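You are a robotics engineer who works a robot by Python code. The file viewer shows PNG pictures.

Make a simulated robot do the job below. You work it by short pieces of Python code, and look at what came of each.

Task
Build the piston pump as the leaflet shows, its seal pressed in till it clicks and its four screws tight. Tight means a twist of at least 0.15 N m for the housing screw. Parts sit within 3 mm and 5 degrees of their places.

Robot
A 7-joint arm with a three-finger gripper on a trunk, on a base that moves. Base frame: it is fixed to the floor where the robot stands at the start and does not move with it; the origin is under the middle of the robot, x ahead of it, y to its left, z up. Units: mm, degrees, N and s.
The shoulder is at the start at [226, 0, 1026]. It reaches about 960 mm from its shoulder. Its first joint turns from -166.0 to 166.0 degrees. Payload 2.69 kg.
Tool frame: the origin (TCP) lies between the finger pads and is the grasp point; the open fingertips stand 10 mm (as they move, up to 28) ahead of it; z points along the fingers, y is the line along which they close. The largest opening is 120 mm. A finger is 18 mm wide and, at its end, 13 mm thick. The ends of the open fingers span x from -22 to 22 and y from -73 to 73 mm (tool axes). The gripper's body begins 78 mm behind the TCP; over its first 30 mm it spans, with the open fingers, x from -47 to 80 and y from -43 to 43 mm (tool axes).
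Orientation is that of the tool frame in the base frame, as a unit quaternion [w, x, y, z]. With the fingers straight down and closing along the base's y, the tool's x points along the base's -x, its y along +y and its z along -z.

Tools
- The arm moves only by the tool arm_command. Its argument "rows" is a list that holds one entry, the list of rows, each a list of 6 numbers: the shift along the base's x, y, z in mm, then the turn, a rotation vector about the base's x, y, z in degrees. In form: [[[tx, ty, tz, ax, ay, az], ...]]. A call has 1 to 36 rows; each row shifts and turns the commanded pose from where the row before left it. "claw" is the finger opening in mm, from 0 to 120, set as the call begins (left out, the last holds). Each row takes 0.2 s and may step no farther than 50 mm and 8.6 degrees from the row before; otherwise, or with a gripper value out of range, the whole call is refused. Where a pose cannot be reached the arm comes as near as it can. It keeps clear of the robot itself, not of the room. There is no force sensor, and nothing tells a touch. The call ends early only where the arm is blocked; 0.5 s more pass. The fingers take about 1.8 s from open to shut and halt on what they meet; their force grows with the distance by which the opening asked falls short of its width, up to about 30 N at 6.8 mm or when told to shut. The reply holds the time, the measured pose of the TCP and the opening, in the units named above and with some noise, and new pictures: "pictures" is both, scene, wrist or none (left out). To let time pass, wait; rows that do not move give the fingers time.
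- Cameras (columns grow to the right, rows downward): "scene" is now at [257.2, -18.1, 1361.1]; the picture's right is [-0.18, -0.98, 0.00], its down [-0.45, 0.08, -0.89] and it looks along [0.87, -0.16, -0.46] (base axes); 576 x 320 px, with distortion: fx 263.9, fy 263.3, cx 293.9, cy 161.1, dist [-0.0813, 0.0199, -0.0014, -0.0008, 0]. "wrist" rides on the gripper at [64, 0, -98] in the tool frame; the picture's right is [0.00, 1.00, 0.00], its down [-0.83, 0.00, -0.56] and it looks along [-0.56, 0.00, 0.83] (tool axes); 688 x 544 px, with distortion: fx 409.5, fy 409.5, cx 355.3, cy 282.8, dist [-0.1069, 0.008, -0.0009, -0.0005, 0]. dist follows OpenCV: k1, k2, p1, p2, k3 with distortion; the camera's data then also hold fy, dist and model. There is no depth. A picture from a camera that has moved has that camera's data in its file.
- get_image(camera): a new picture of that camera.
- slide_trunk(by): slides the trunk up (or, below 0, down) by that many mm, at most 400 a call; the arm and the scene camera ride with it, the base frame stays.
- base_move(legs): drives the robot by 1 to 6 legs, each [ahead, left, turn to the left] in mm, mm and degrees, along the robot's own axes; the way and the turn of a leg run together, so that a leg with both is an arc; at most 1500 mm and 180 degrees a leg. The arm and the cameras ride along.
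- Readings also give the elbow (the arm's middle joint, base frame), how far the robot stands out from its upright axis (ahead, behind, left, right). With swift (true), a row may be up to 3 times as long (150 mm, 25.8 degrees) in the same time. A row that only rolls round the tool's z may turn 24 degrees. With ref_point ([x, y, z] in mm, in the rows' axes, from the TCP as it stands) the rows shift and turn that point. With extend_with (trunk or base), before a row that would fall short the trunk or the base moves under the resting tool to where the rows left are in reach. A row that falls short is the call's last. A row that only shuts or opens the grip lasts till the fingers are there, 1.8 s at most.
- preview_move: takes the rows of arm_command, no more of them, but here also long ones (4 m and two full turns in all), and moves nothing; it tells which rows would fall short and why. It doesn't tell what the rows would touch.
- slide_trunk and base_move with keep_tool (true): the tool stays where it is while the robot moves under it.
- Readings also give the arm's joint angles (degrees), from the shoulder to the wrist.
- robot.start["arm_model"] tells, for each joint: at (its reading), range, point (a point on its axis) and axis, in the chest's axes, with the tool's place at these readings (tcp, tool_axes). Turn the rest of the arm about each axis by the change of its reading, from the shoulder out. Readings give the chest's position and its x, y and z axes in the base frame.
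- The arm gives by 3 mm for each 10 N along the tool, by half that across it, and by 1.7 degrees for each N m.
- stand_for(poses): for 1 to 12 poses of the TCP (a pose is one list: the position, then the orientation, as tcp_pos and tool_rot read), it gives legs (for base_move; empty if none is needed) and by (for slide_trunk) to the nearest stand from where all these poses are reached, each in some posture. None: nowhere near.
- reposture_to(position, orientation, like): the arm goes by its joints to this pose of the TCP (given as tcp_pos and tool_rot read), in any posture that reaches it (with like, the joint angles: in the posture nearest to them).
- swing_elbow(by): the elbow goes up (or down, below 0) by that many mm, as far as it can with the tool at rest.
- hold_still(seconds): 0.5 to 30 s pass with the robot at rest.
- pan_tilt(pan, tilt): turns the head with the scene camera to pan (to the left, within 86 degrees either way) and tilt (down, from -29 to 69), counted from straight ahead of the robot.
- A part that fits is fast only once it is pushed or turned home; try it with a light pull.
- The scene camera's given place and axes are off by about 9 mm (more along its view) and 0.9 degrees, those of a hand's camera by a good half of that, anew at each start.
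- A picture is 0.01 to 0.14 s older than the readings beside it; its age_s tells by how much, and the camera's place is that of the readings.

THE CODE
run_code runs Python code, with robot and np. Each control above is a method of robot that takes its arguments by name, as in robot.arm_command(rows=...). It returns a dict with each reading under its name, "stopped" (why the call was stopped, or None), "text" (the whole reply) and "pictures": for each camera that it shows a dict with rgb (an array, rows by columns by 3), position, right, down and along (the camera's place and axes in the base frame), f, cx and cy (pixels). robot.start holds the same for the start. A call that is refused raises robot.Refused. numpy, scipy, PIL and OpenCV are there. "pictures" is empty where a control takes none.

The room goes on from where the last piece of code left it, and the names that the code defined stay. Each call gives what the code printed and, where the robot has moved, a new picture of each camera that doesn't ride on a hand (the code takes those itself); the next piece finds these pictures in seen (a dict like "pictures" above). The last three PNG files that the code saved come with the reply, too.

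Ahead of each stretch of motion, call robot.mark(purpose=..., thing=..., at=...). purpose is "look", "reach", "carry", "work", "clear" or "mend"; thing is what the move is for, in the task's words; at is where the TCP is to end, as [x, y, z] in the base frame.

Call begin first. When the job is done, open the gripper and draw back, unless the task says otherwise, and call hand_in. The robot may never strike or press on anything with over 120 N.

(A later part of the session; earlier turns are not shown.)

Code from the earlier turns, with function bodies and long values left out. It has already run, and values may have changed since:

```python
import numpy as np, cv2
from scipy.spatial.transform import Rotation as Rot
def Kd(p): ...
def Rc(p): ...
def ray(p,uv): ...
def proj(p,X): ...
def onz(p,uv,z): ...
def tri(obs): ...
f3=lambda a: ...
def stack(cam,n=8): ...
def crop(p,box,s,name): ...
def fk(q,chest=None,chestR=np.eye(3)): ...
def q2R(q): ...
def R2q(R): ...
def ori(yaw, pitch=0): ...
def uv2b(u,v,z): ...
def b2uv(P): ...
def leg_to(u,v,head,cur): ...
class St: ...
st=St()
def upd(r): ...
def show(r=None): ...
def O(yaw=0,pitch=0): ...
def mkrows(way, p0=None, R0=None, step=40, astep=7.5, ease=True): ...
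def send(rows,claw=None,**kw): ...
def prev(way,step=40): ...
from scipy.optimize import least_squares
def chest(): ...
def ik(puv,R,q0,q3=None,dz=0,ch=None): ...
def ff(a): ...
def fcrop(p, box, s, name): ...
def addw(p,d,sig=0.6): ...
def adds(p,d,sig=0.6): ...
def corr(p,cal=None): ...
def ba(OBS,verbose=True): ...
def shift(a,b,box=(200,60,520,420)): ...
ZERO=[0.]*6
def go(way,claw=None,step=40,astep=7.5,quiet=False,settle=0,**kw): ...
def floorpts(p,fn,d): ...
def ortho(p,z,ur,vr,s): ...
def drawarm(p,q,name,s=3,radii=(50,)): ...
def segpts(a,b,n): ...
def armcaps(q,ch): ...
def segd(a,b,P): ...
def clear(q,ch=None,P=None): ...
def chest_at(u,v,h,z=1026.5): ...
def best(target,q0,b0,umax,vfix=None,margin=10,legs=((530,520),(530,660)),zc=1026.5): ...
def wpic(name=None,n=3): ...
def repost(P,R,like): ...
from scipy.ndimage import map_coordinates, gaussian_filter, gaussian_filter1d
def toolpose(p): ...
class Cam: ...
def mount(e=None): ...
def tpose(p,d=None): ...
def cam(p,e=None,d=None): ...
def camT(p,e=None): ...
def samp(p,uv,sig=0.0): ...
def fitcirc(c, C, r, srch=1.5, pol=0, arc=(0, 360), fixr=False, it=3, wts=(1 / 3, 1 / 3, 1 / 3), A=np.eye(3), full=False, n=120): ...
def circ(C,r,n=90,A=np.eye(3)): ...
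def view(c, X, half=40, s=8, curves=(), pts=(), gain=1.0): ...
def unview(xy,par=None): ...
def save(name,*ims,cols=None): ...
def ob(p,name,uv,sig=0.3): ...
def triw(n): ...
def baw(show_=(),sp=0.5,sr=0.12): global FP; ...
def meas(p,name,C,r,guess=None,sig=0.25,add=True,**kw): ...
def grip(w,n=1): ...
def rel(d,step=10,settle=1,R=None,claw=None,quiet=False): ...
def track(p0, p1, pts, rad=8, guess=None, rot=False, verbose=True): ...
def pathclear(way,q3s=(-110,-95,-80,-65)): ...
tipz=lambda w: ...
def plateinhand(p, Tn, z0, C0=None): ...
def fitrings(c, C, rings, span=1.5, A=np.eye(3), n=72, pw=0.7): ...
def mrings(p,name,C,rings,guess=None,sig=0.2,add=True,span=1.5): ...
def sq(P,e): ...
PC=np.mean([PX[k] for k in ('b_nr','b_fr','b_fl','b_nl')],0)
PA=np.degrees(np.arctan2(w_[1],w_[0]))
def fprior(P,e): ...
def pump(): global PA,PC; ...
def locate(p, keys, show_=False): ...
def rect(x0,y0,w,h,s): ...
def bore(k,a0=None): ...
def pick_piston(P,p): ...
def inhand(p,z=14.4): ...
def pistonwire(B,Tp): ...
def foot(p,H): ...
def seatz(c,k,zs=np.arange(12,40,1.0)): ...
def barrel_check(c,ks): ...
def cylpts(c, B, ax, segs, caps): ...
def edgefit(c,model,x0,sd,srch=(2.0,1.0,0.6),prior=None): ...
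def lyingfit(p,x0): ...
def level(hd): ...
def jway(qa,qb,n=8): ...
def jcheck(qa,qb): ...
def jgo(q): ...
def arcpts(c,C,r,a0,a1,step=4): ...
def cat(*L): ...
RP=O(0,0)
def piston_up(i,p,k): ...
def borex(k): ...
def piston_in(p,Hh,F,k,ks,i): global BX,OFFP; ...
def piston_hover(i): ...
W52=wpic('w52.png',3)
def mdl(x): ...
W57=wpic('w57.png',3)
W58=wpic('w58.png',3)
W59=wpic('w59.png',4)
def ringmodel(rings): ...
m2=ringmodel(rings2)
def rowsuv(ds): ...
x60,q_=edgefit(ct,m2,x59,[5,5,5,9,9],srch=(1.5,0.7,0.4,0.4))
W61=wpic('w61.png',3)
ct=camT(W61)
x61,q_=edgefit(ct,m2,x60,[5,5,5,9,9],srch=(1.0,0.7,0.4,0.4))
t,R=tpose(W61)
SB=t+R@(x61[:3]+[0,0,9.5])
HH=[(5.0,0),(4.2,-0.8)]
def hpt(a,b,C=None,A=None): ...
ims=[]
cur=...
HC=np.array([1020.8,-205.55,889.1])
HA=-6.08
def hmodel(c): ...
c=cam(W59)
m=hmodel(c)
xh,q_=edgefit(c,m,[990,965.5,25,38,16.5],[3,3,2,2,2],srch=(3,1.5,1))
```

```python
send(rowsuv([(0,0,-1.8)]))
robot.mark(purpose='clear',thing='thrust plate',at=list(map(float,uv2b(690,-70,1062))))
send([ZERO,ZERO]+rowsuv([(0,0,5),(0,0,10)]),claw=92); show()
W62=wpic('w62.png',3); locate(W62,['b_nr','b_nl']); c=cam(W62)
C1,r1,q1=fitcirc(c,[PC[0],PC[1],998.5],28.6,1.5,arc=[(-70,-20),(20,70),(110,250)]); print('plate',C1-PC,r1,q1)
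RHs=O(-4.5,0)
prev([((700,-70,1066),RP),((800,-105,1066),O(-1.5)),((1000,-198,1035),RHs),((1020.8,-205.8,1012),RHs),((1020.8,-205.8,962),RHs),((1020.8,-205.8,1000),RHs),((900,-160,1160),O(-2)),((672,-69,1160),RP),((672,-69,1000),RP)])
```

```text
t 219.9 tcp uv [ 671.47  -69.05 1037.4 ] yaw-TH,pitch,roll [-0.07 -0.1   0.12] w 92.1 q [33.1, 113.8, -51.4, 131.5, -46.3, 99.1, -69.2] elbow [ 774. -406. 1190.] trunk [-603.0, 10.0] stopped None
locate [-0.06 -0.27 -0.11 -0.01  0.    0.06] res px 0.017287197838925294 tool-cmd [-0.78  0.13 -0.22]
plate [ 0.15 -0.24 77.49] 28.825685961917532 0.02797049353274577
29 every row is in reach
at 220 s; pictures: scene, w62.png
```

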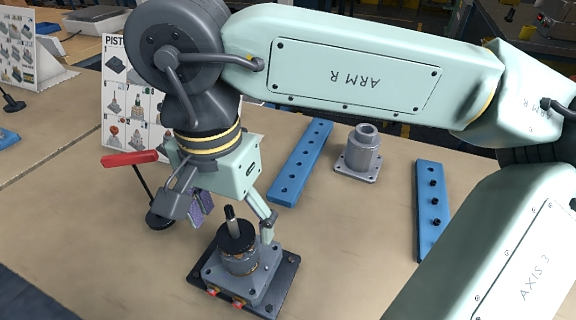

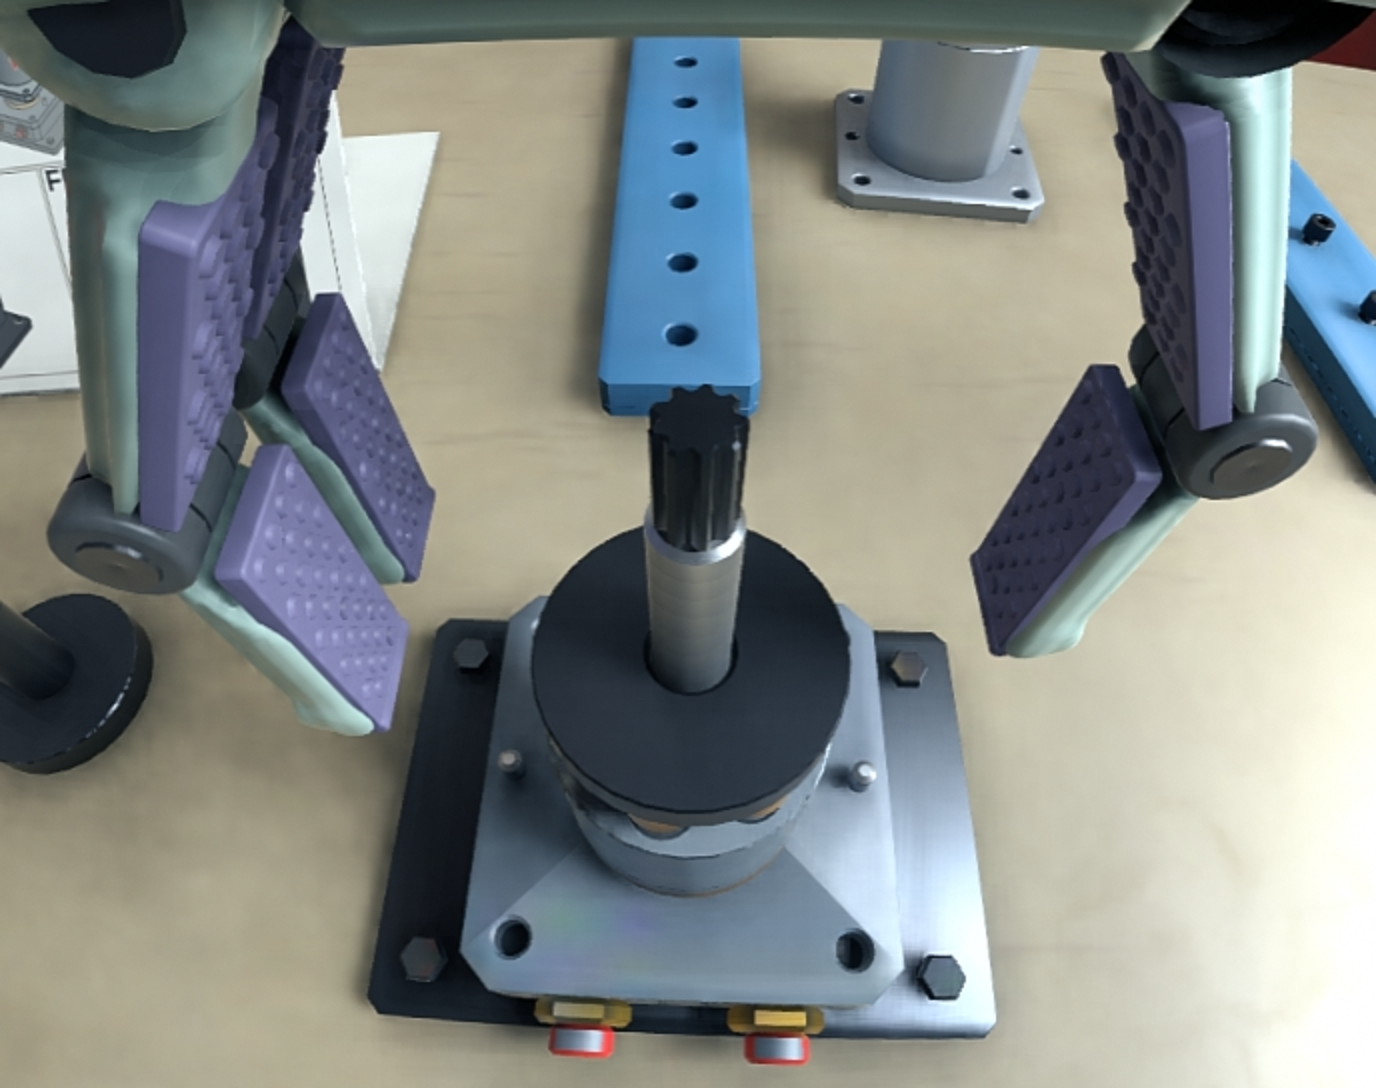

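```python
robot.mark(purpose='reach',thing='housing',at=list(map(float,uv2b(1020.8,-205.8,962))))
go([((705,-70,1062),RP),((800,-105,1066),O(-1.5)),((1000,-200,1035),RHs),((1020.8,-205.8,1020),RHs),((1020.8,-205.8,1000),RHs)],step=42,settle=2)
W63=wpic('w63.png',3); c=cam(W63); t,R=tpose(W63); print('tool',t,'tool-cmd',t-b2uv(st.cp))
out=[fitrings(c,hpt(a,b),HH,2.5)[0] for a,b in ((-41,41),(-41,-41))]
w_=out[0]-out[1]; an=np.degrees(np.arctan2(w_[1],w_[0]))-90; print(out,np.linalg.norm(w_),an, 'centre',(out[0]+out[1])/2+Rot.from_euler('z',an,degrees=True).apply([41,0,0]))
C1,r1,q1=fitcirc(c,[HC[0],HC[1],990.4],16.8,2.0); print('pocket',C1,r1,q1)
```

```text
t 222.7 tcp uv [1018.57 -204.74  999.  ] yaw-TH,pitch,roll [-4.44 -0.    0.  ] w 92.1 q [40.8, 107.9, -77.5, 86.8, -72.5, 102.8, -125.3] elbow [ 769. -454. 1146.] trunk [-603.0, 10.0] stopped None
   err to cmd [-2.23  1.06 -1.  ] [0.   0.   0.06]
tool [1019.62 -205.52  999.48] tool-cmd [-1.18  0.28 -0.52]
[array([ 984.4 , -159.95,  889.1 ]), array([ 975.78, -241.5 ,  889.1 ])] 82.00658408932168 -6.027898273375442 centre [1020.86 -205.03  889.1 ]
pocket [1020.39 -205.73  990.4 ] 16.656930421850145 0.13173001597638478
at 223 s; pictures: scene, w63.png
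```

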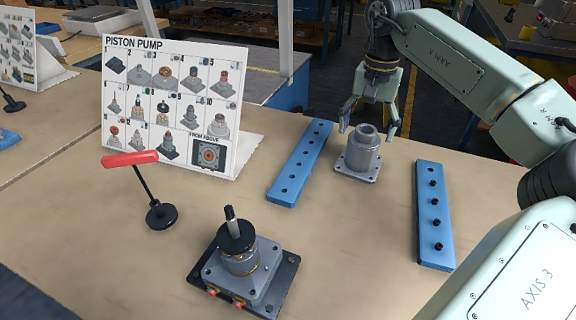

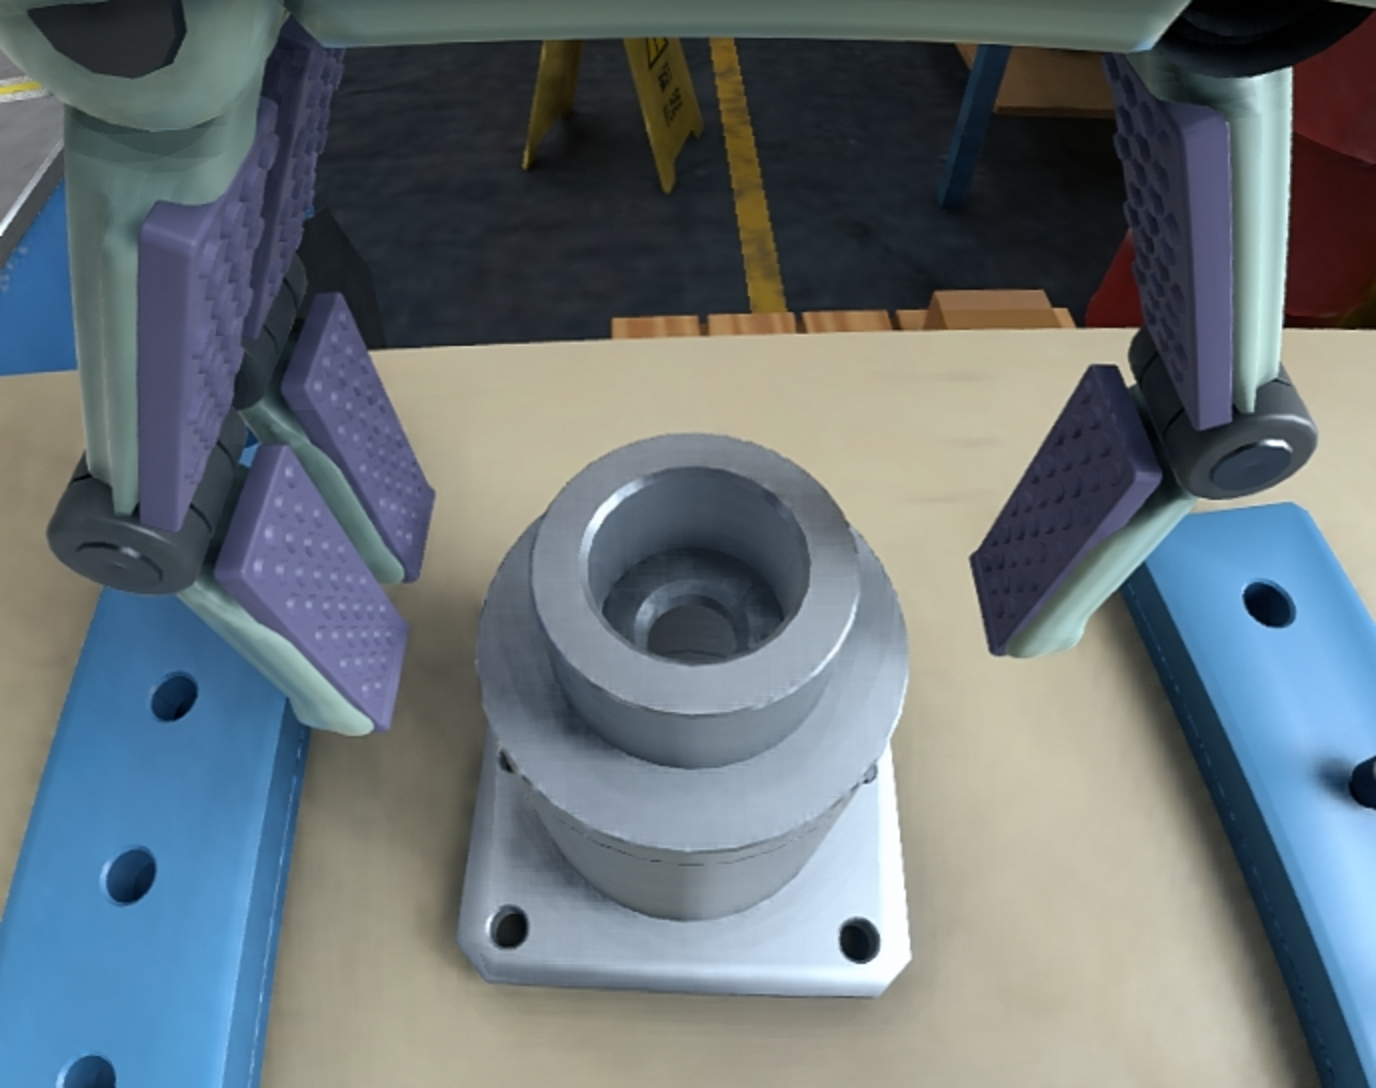

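```python
c=cam(W63)
for z in (964,966.5,969):
    a=fitcirc(c,[1020.5,-205.5,z],16,1.5,arc=(-45,45),fixr=False); b=fitcirc(c,[1020.5,-205.5,z],9.3,1.0,arc=(-80,80)); print(z,a,b)
save('a.png',view(c,[1020.5,-205.5,980],90,5,[circ([1020.5,-205.5,966.5],16),circ([1020.5,-205.5,966.5],9.3),circ([1020.5,-205.5,965],7.5),circ([1020.5,-205.5,990.4],16.8)],gain=1.3))
go([((1021.8,-205.8,990),RHs),((1021.8,-205.8,962),RHs)],step=18,settle=1)
grip(66,2)
W64=wpic('w64.png',3); ct=camT(W64); print(tpose(W64)[0])
```

```text
964 (array([1025.66, -204.97,  964.  ]), np.float64(10.340480507252815), np.float64(0.19364042873402568)) (array([1021.3 , -205.11,  964.  ]), np.float64(8.074653364160973), np.float64(0.03044857100384135))
966.5 (array([1021.69, -205.16,  966.5 ]), np.float64(16.288269246312804), np.float64(0.044187266851640636)) (array([1019.34, -205.13,  966.5 ]), np.float64(10.539066559452511), np.float64(0.11260999367315463))
969 (array([1020.48, -205.02,  969.  ]), np.float64(15.942543348905854), np.float64(0.0404688867266271)) (array([1019.88, -204.92,  969.  ]), np.float64(9.865186360561003), np.float64(0.030757330397649163))
t 223.9 tcp uv [1020.31 -206.38  961.1 ] yaw-TH,pitch,roll [-4.56 -0.01 -0.11] w 92.1 q [41.6, 105.0, -79.9, 89.7, -74.9, 99.9, -124.4] elbow [ 771. -461. 1125.] trunk [-603.0, 10.0] stopped None
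   err to cmd [-1.49 -0.58 -0.9 ] [-0.11 -0.01 -0.06]
grip 75.5 t 225.1 err [-1.46 -0.38 -0.9 ]
[1020.6  -206.4   961.01]
at 225 s; pictures: scene, a.png, w64.png
```

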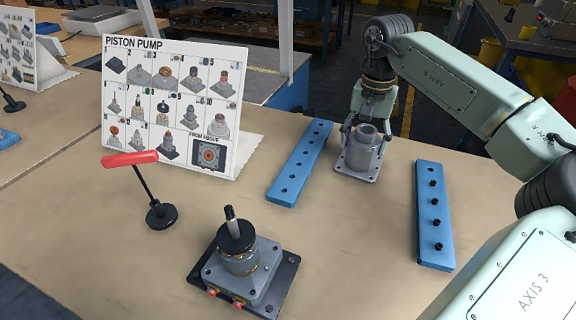

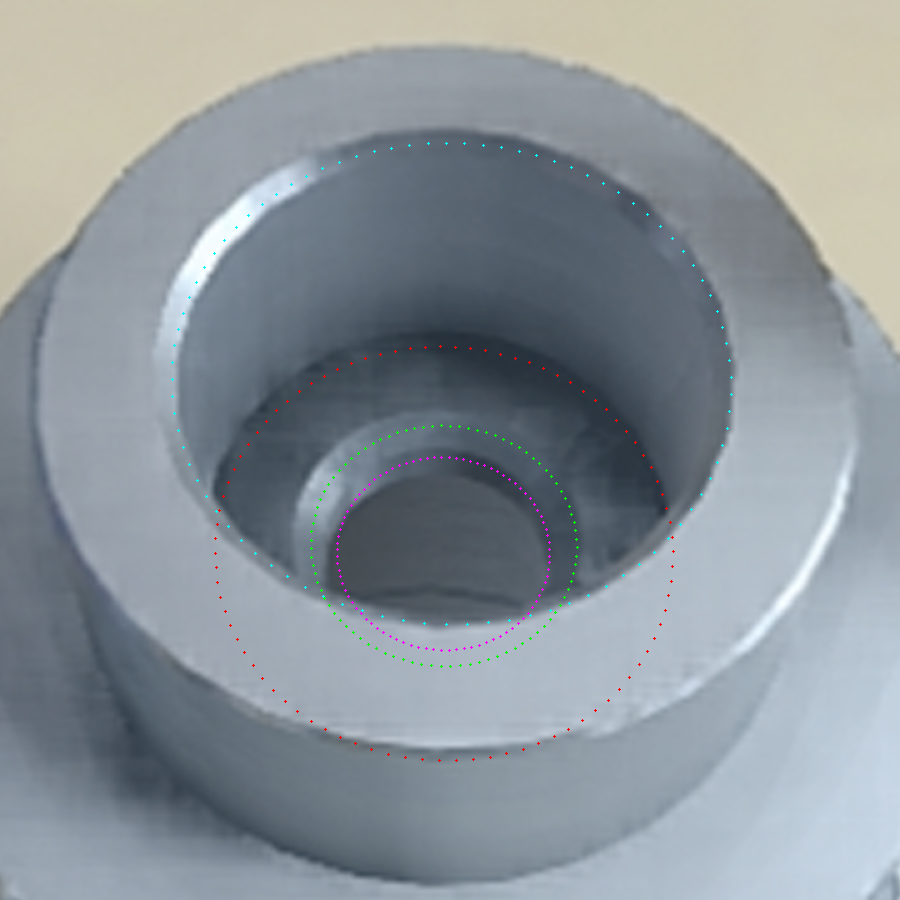

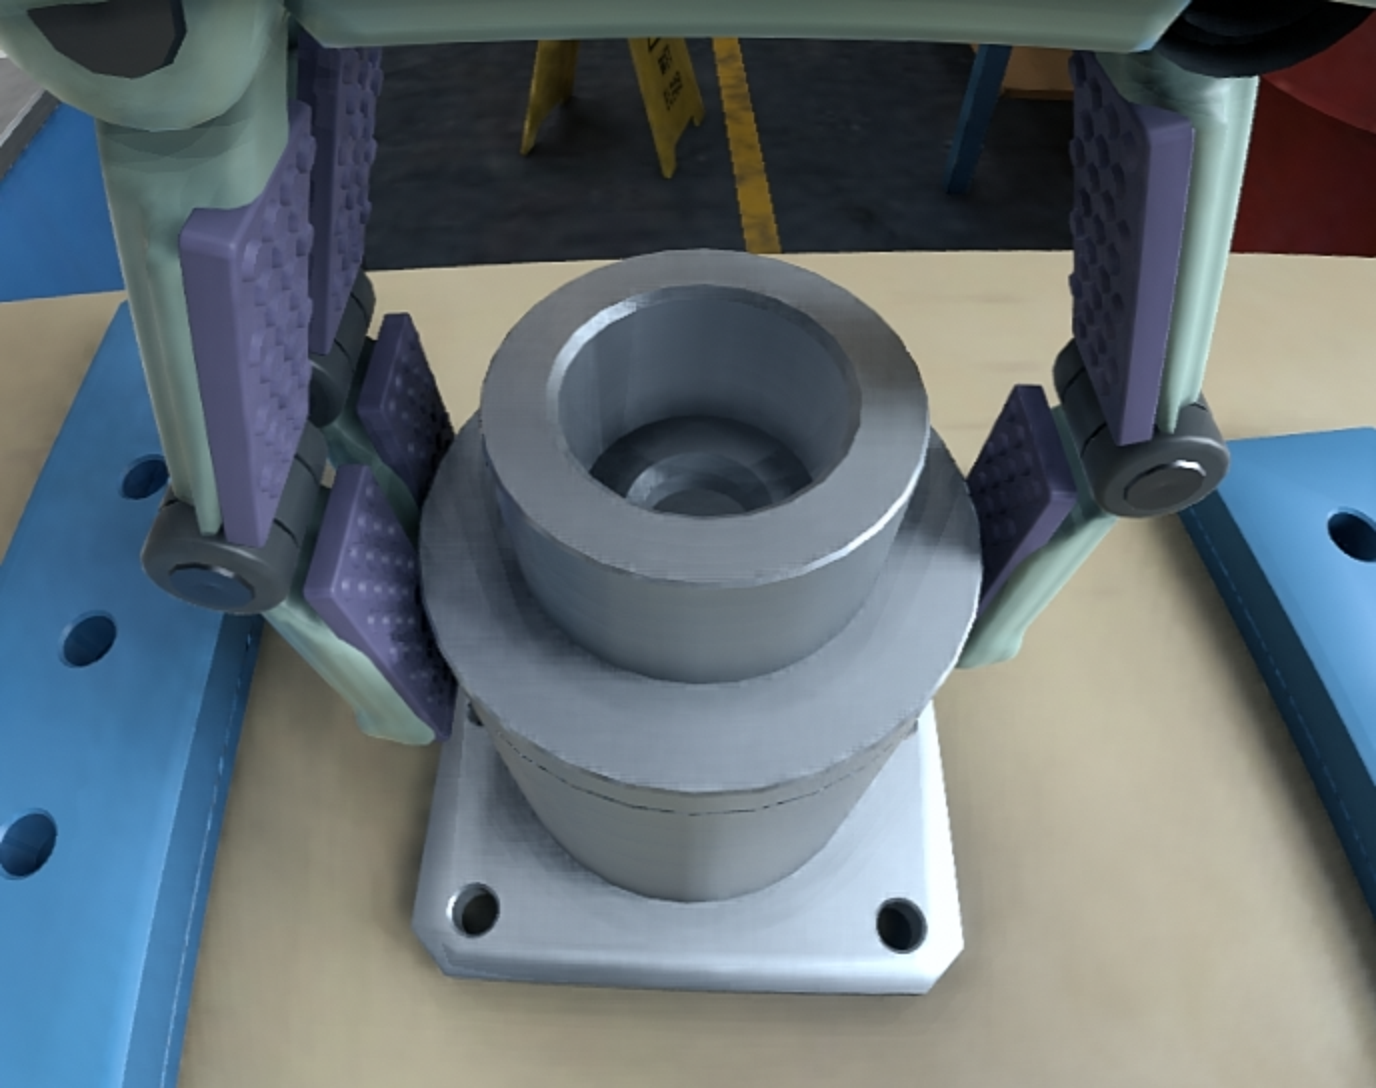

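```python
robot.mark(purpose='carry',thing='housing',at=list(map(float,uv2b(672.4,-69.6,1003))))
go([((1021.8,-205.8,985),RHs)],step=10,quiet=True); print('w',st.w)
W65=wpic(None,1)
if st.w>73:
    go([((985,-190,1085),O(-4)),((820,-128,1163),O(-1.2)),((672.6,-69.7,1163),RP),((672.6,-69.7,1154),RP)],step=34,settle=2)
W66=wpic('w66.png',4)
def hfit(p,x0):
    ct=camT(p)
    def m(x):
        Rr=Rot.from_rotvec(np.radians([x[3],x[4],0])).as_matrix()@Rot.from_euler('z',x[5],degrees=True).as_matrix(); P=[];N=[]
        for k,(r,cx,cy,z,a0,a1,da) in enumerate(HR):
            th=np.radians(np.arange(a0,a1,da)); e=np.c_[np.cos(th),np.sin(th),np.zeros(len(th))]
            P.append((e*r+[cx,cy,-z])@Rr.T+x[:3]); N.append(e@Rr.T)
        return np.concatenate(P),np.concatenate(N)
    x,q=edgefit(ct,m,x0,[5,5,5,5,5,5],srch=(1.5,0.8,0.5,0.4)); return x,q,m
# origin: centre of the flange's underside; tool axes (z down)
HR=[(25.0,0,0,110.0,120,240,3),(17.4,0,0,110.6,0,360,5),(38,0,0,86.2,-60,60,3),(25,0,0,86.8,-50,50,4),(4.2,41,41,8.6,90,270,8),(4.2,41,-41,8.6,90,270,8),(5,41,41,9.4,-90,90,8),(5,41,-41,9.4,-90,90,8)]
ims=[]
for p in (W64,W65,W66):
    x,q_,m=hfit(p,[0,0.3,81.3,0,0,1.5]); print(x,q_); p['hx']=x
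    ims.append(view(camT(p),[0,0,20],(150,210),2,[m(x)[0]]))
save('a.png',*ims)
```

```text
w 75.5
t 229.7 tcp uv [ 670.55  -69.59 1153.9 ] yaw-TH,pitch,roll [ 0.15 -0.12 -0.1 ] w 75.5 q [33.6, 123.5, -43.0, 114.8, -36.8, 109.0, -74.1] elbow [ 741. -392. 1246.] trunk [-603.0, 10.0] stopped None
   err to cmd [-2.05  0.11 -0.1 ] [-0.12  0.1   0.15]
[-0.47  0.08 80.95  0.09 -0.28  1.35] 0.22894066992228948
[-0.72 -0.09 80.97  0.19 -0.41  1.45] 0.19313701785390758
[-0.59  0.08 81.09  0.07 -0.27  1.27] 0.21108474092679558
at 230 s; pictures: scene, w66.png, a.png
```

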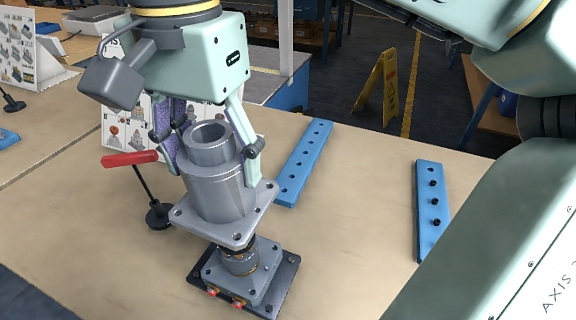

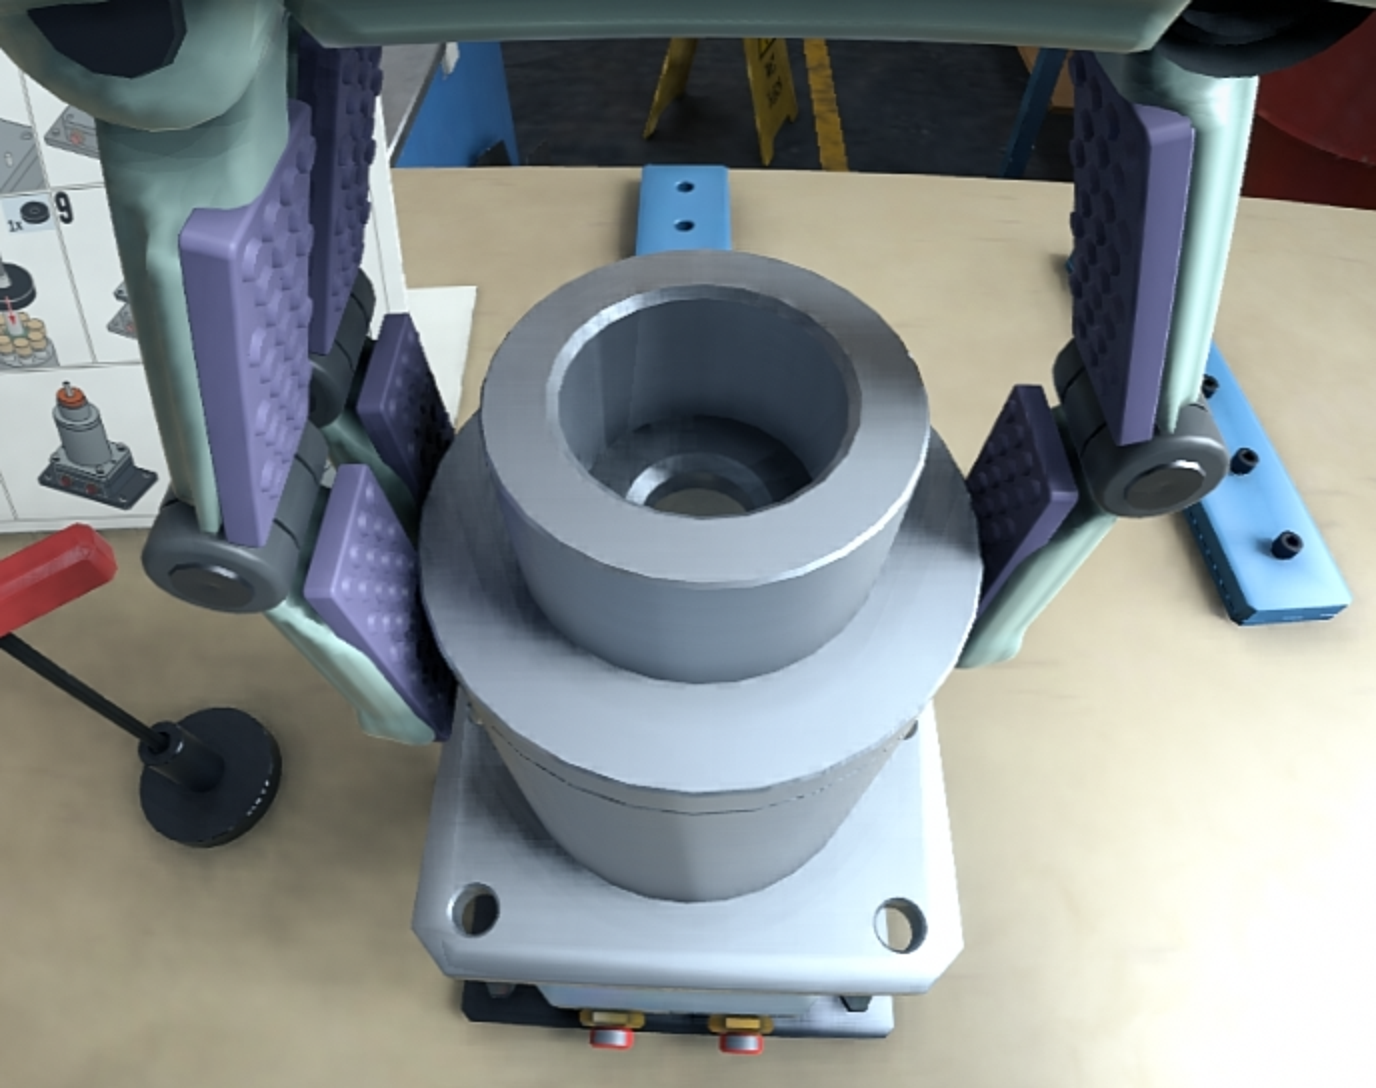

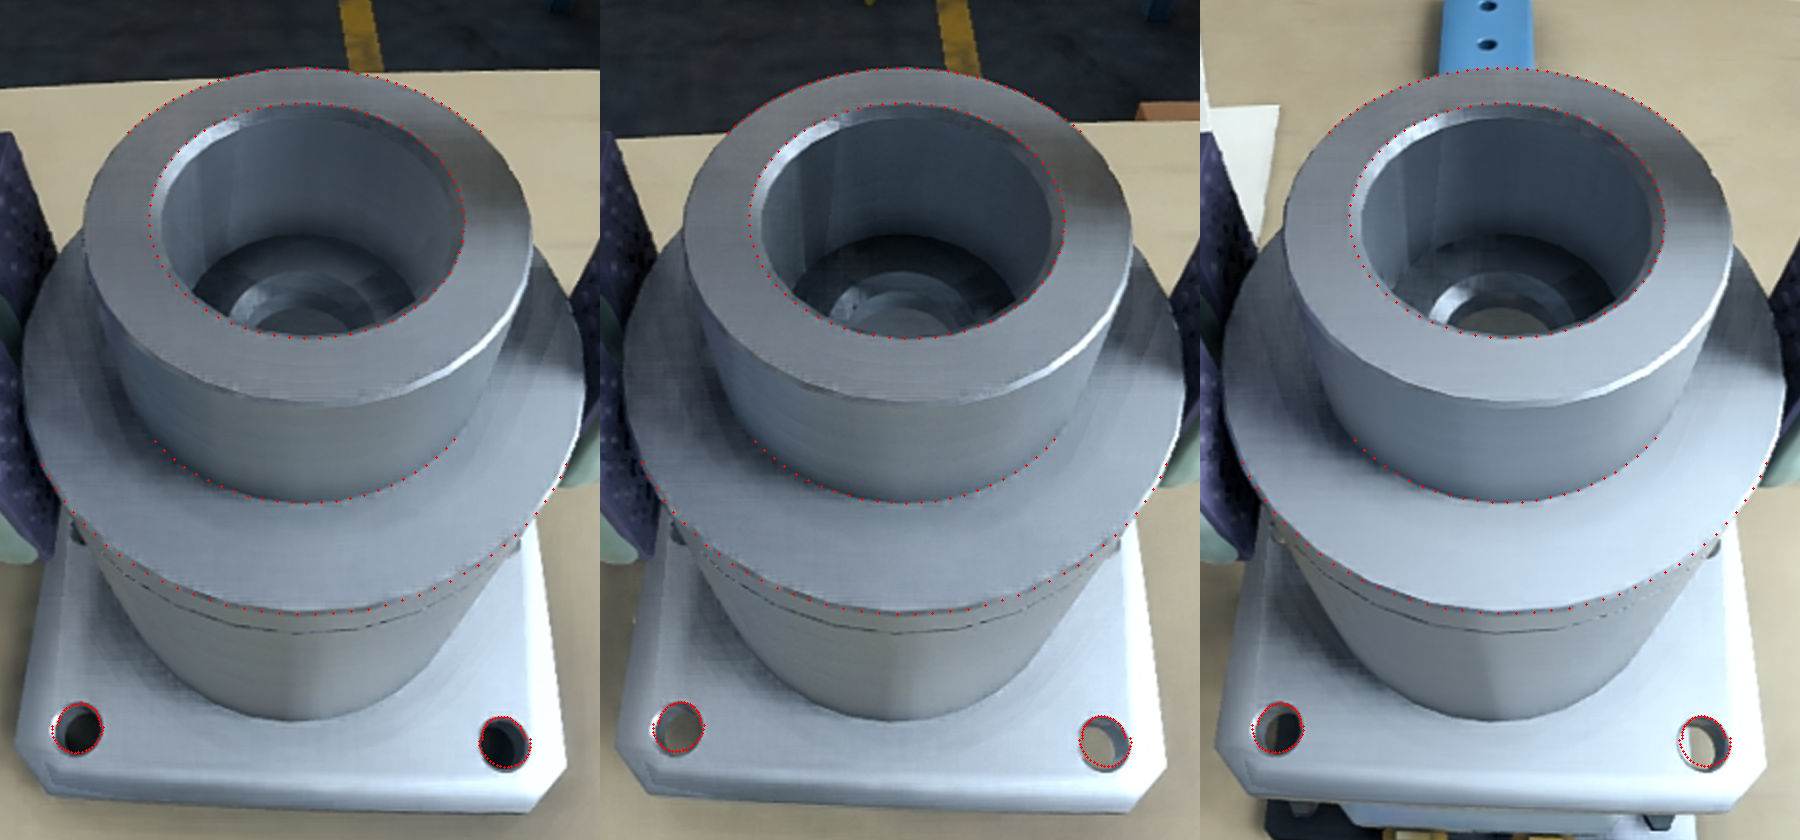

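```python
def tri2(obs):
    A=np.zeros((3,3));b=np.zeros(3)
    for p,px in obs:
        c=cam(p); X=c.on(ff(px),800.0); d=(X-c.t)/np.linalg.norm(X-c.t); M=np.eye(3)-np.outer(d,d); A+=M; b+=M@c.t
    return np.linalg.solve(A,b)
def redcaps(p):
    im=p['rgb'].astype(float); m=(im[...,0]-np.maximum(im[...,1],im[...,2])>45); m[110:]=False; m[:,:200]=False; m[:,520:]=False
    m=cv2.morphologyEx(m.astype(np.uint8),cv2.MORPH_CLOSE,np.ones((3,3)))
    im2=(im[...,0]>150)&(im[...,1]<110)&(im[...,2]<110)
    return m
# size of the cap pair gives the depth: use outer ends
for p in (W59,W61,W62,W66):
    c=cam(p); print(p['id'],[c.on(ff(q),912).round(2) for q in {W59['id']:[(602,1033),(756,1041)],W61['id']:[(577,1041),(785,1050)],W62['id']:[(581,1042),(778,1049)],W66['id']:[(611,1038),(741,1043)]}[p['id']]])
capL=tri2([(W59,(602,1033)),(W61,(577,1041)),(W62,(581,1042))]); capR=tri2([(W59,(756,1041)),(W61,(785,1050)),(W62,(778,1049))]); print(capL,capR,capL-PC,capR-PC)
bl=tri2([(W59,(471,969)),(W61,(409,951)),(W62,(422,957))]); br=tri2([(W59,(889,985)),(W61,(958,973)),(W62,(941,976))]); print(bl-PC,br-PC)
save('a.png',view(cam(W59),(capL+capR)/2,(130,35),6),view(cam(W66),(capL+capR)/2,(130,35),6,pts=[capL,capR]),cols=1)
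```

```text
90 [array([610. , -43.8, 912. ]), array([608.27, -90.38, 912.  ])]
92 [array([609.36, -44.2 , 912.  ]), array([607.99, -90.25, 912.  ])]
93 [array([609.29, -44.09, 912.  ]), array([608.23, -90.64, 912.  ])]
97 [array([609.72, -43.8 , 912.  ]), array([608.59, -90.68, 912.  ])]
[609.56 -43.74 908.97] [608.17 -90.34 912.76] [-61.91  25.01 -12.04] [-63.3  -21.59  -8.25]
[-42.52  72.91 -34.67] [-46.98 -67.23 -24.44]
at 230 s; pictures: a.png
```

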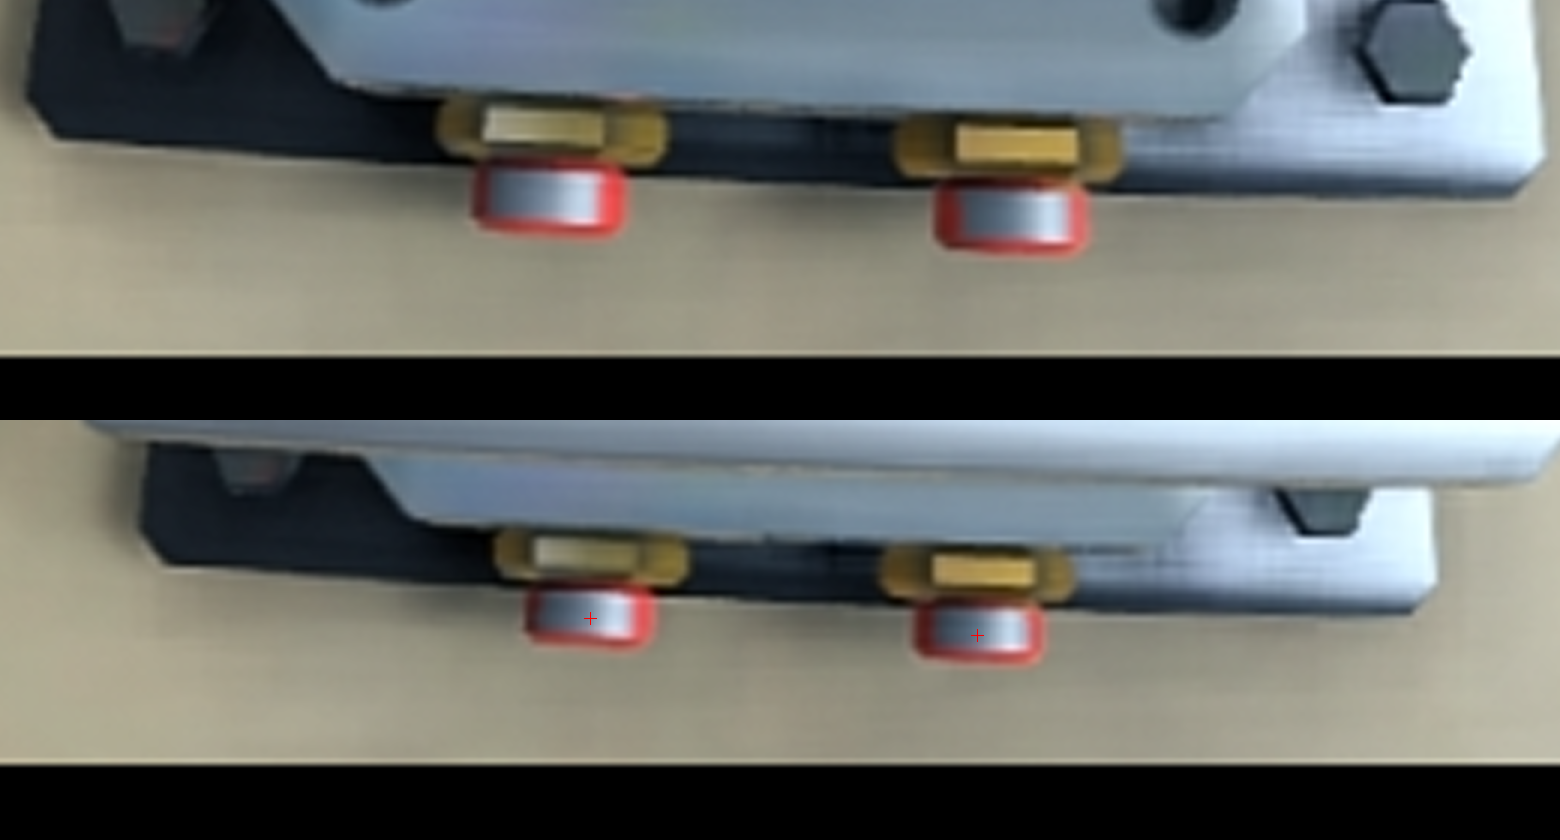

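```python
capL=np.array([609.5,-43.9,911.]); capR=np.array([608.2,-90.4,911.])
def patchloc(p0,p,pts,rad=8,sdz=1.0):
    # locate picture p against the located picture p0 by flat patches
    c0=cam(p0); g=np.arange(-rad,rad+.01,0.3); G=np.stack(np.meshgrid(g,g),-1).reshape(-1,2); G=G[(G**2).sum(1)<=rad*rad]; uv=[]
    for P in pts:
        X=np.array(P)+np.c_[G,np.zeros(len(G))]; x=np.zeros(2); c1=cam(p)
        for sg in (2,0.7):
            A=cv2.GaussianBlur(p0['rgb'].astype(np.float32),(0,0),sg);B=cv2.GaussianBlur(p['rgb'].astype(np.float32),(0,0),sg)
            def sm(I,q):
                o=np.stack([map_coordinates(I[...,k],[q[:,1],q[:,0]],order=1) for k in range(3)],1); o=o-o.mean(0); return (o/o.std()).ravel()
            I0=sm(A,c0.proj(X)); q1=c1.proj(X); f=lambda x:sm(B,q1+x)-I0
            s=least_squares(f,x,loss='soft_l1',f_scale=0.3,jac=lambda x:np.stack([(f(x+e*0.05)-f(x-e*0.05))/0.1 for e in np.eye(2)],1),max_nfev=30); x=s.x
        uv.append(c1.proj(np.array(P))+x)
    f=lambda x:np.r_[(cam(p,None,x).proj(np.array(pts))-np.array(uv)).ravel()/0.2,x/[1,1,sdz,.08,.08,.15]]
    s=least_squares(f,p.get('d',np.zeros(6))); p['d']=s.x; print('patchloc',s.x,'res px',np.abs(s.fun[:-6]).max()*0.2,'tool-cmd',tpose(p)[0]-b2uv(p['cp']))
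def hreport(p,ref):
    patchloc(ref,p,[capL+[2,0,0],capR+[2,0,0]],7); t,R=tpose(p)
    x,q_,m=hfit(p,W66['hx']); p['hx']=x
    Rh=R@Rot.from_rotvec(np.radians([x[3],x[4],0])).as_matrix()@Rot.from_euler('z',x[5],degrees=True).as_matrix()
    B=t+R@x[:3]; T=B-Rh[:,2]*80
    print('in hand',x,'| bottom-PC',B-PC,'ceiling-PC',T-PC,'yaw-PA',np.degrees(np.arctan2(-Rh[1,0],-Rh[0,0]))-PA); return B-PC
d_=hreport(W66,W59)
P=b2uv(st.cp); corr=np.clip(-d_[:2]*0.6,-1.5,1.5); print(corr)
go([((P[0]+corr[0],P[1]+corr[1],1140),O(-0.3)),((P[0]+corr[0],P[1]+corr[1],1087),O(-0.3))],step=22,settle=2)
W67=wpic('w67.png',4); d_=hreport(W67,W59)
```

```text
patchloc [-0.28  0.18 -0.1   0.    0.01  0.01] res px 0.02182094763486475 tool-cmd [-1.77 -0.1  -0.26]
in hand [-0.58  0.08 81.06  0.08 -0.28  1.28] | bottom-PC [ -0.18  -1.06 151.67] ceiling-PC [ -0.45  -0.87 231.67] yaw-PA 0.3546424925810103
[0.11 0.64]
t 231.3 tcp uv [ 671.65  -68.06 1085.5 ] yaw-TH,pitch,roll [ 0.15 -0.01 -0.11] w 75.5 q [31.4, 116.1, -46.9, 124.9, -42.6, 104.7, -69.3] elbow [ 771. -399. 1204.] trunk [-603.0, 10.0] stopped None
   err to cmd [-1.06  1.   -1.5 ] [-0.11 -0.01  0.45]
patchloc [-0.6   0.07 -0.05  0.    0.01  0.05] res px 0.06956861262159109 tool-cmd [-1.19  0.4  -0.76]
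in hand [-0.54  0.06 81.33  0.02 -0.03  1.25] | bottom-PC [ 0.52  0.06 83.9 ] ceiling-PC [  0.55   0.17 163.9 ] yaw-PA 0.317764455841822
at 231 s; pictures: scene, w67.png
```

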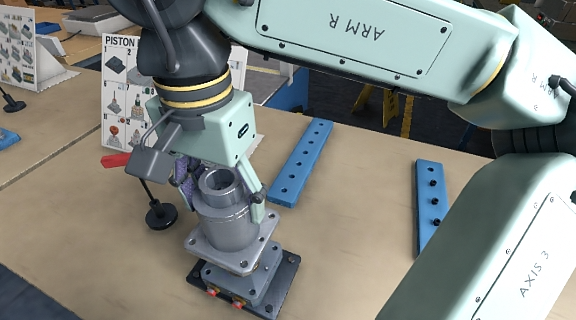

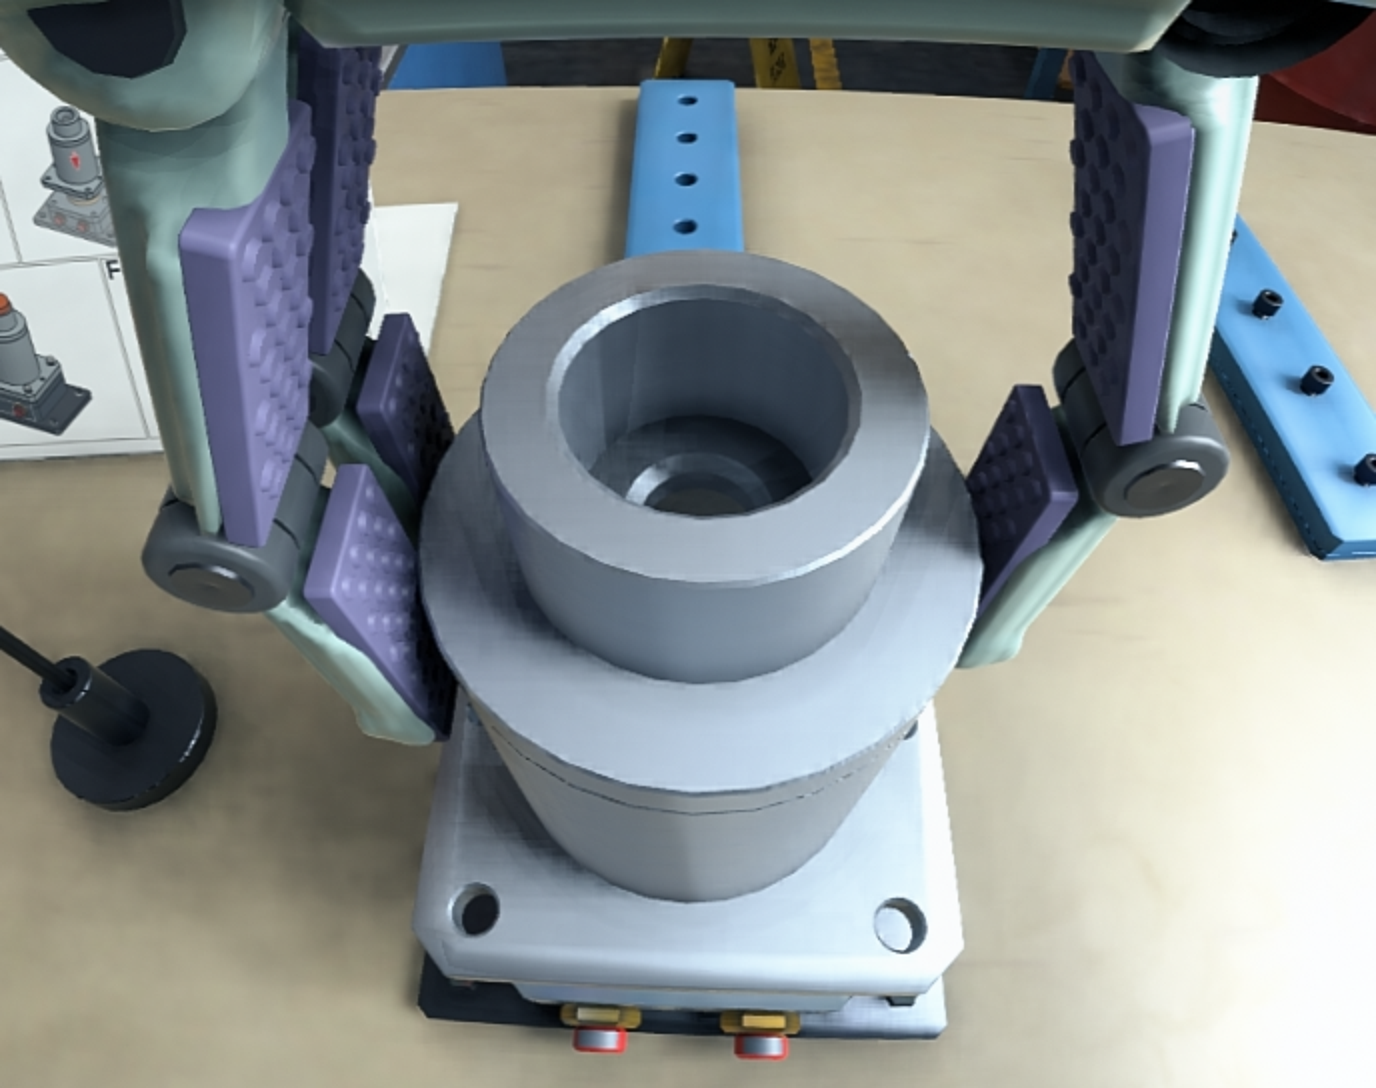

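```python
P=b2uv(st.cp); RH2=O(-0.45)
go([((P[0]-0.4,P[1],1080),RH2),((P[0]-0.4,P[1],1047),RH2)],step=8,settle=2)
W68=wpic('w68.png',4); d_=hreport(W68,W62)
```

```text
t 233.2 tcp uv [ 672.13  -68.76 1044.7 ] yaw-TH,pitch,roll [-0.42 -0.12 -0.1 ] w 75.5 q [31.8, 113.4, -50.5, 130.4, -46.0, 100.9, -67.8] elbow [ 777. -401. 1192.] trunk [-603.0, 10.0] stopped None
   err to cmd [-0.18  0.3  -2.3 ] [-0.12  0.1   0.03]
patchloc [ 0.06  0.31 -0.23  0.   -0.    0.  ] res px 0.025290293814521192 tool-cmd [-0.54  0.38 -1.72]
in hand [-0.47 -0.18 81.35  0.19  0.05  1.38] | bottom-PC [ 0.69 -0.19 42.92] ceiling-PC [  0.84   0.15 122.92] yaw-PA -0.2717488444349614
at 233 s; pictures: scene, w68.png
```

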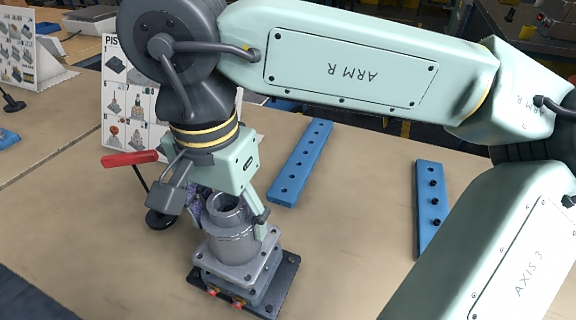

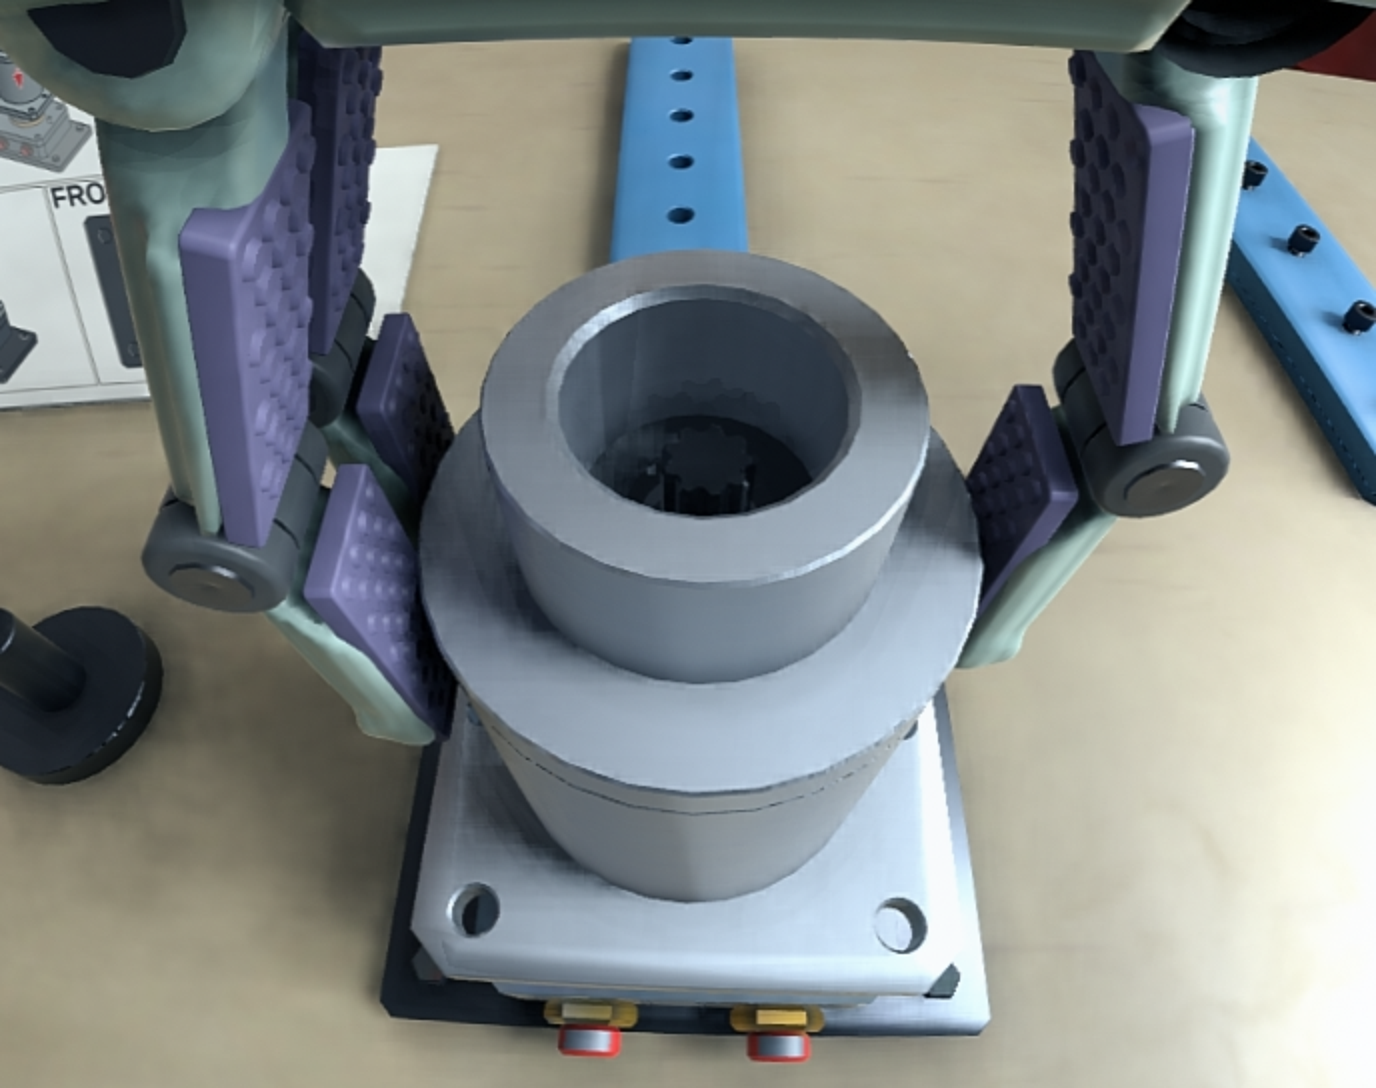

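```python
P=b2uv(st.cp)
go([((P[0]-0.4,P[1],1018),RH2)],step=10,quiet=True)
go([((P[0]-0.4,P[1],1005.5),RH2)],step=4,settle=2)
W69=wpic('w69.png',4); d_=hreport(W69,W61)
```

```text
t 235.9 tcp uv [ 671.14  -68.07 1004.8 ] yaw-TH,pitch,roll [-0.3  -0.12 -0.1 ] w 75.5 q [32.4, 111.6, -55.0, 135.2, -49.9, 96.7, -67.2] elbow [ 782. -409. 1173.] trunk [-603.0, 10.0] stopped None
   err to cmd [-0.77  0.99 -0.7 ] [-0.12  0.1   0.15]
patchloc [-0.15  0.07  0.5   0.    0.   -0.01] res px 0.03442208978776762 tool-cmd [-0.61  0.31 -0.53]
in hand [-0.98  0.08 81.33 -0.01 -0.52  1.32] | bottom-PC [ 0.67 -0.03  2.62] ceiling-PC [ 0.08  0.06 82.62] yaw-PA -0.1622438288917929
at 236 s; pictures: scene, w69.png
```

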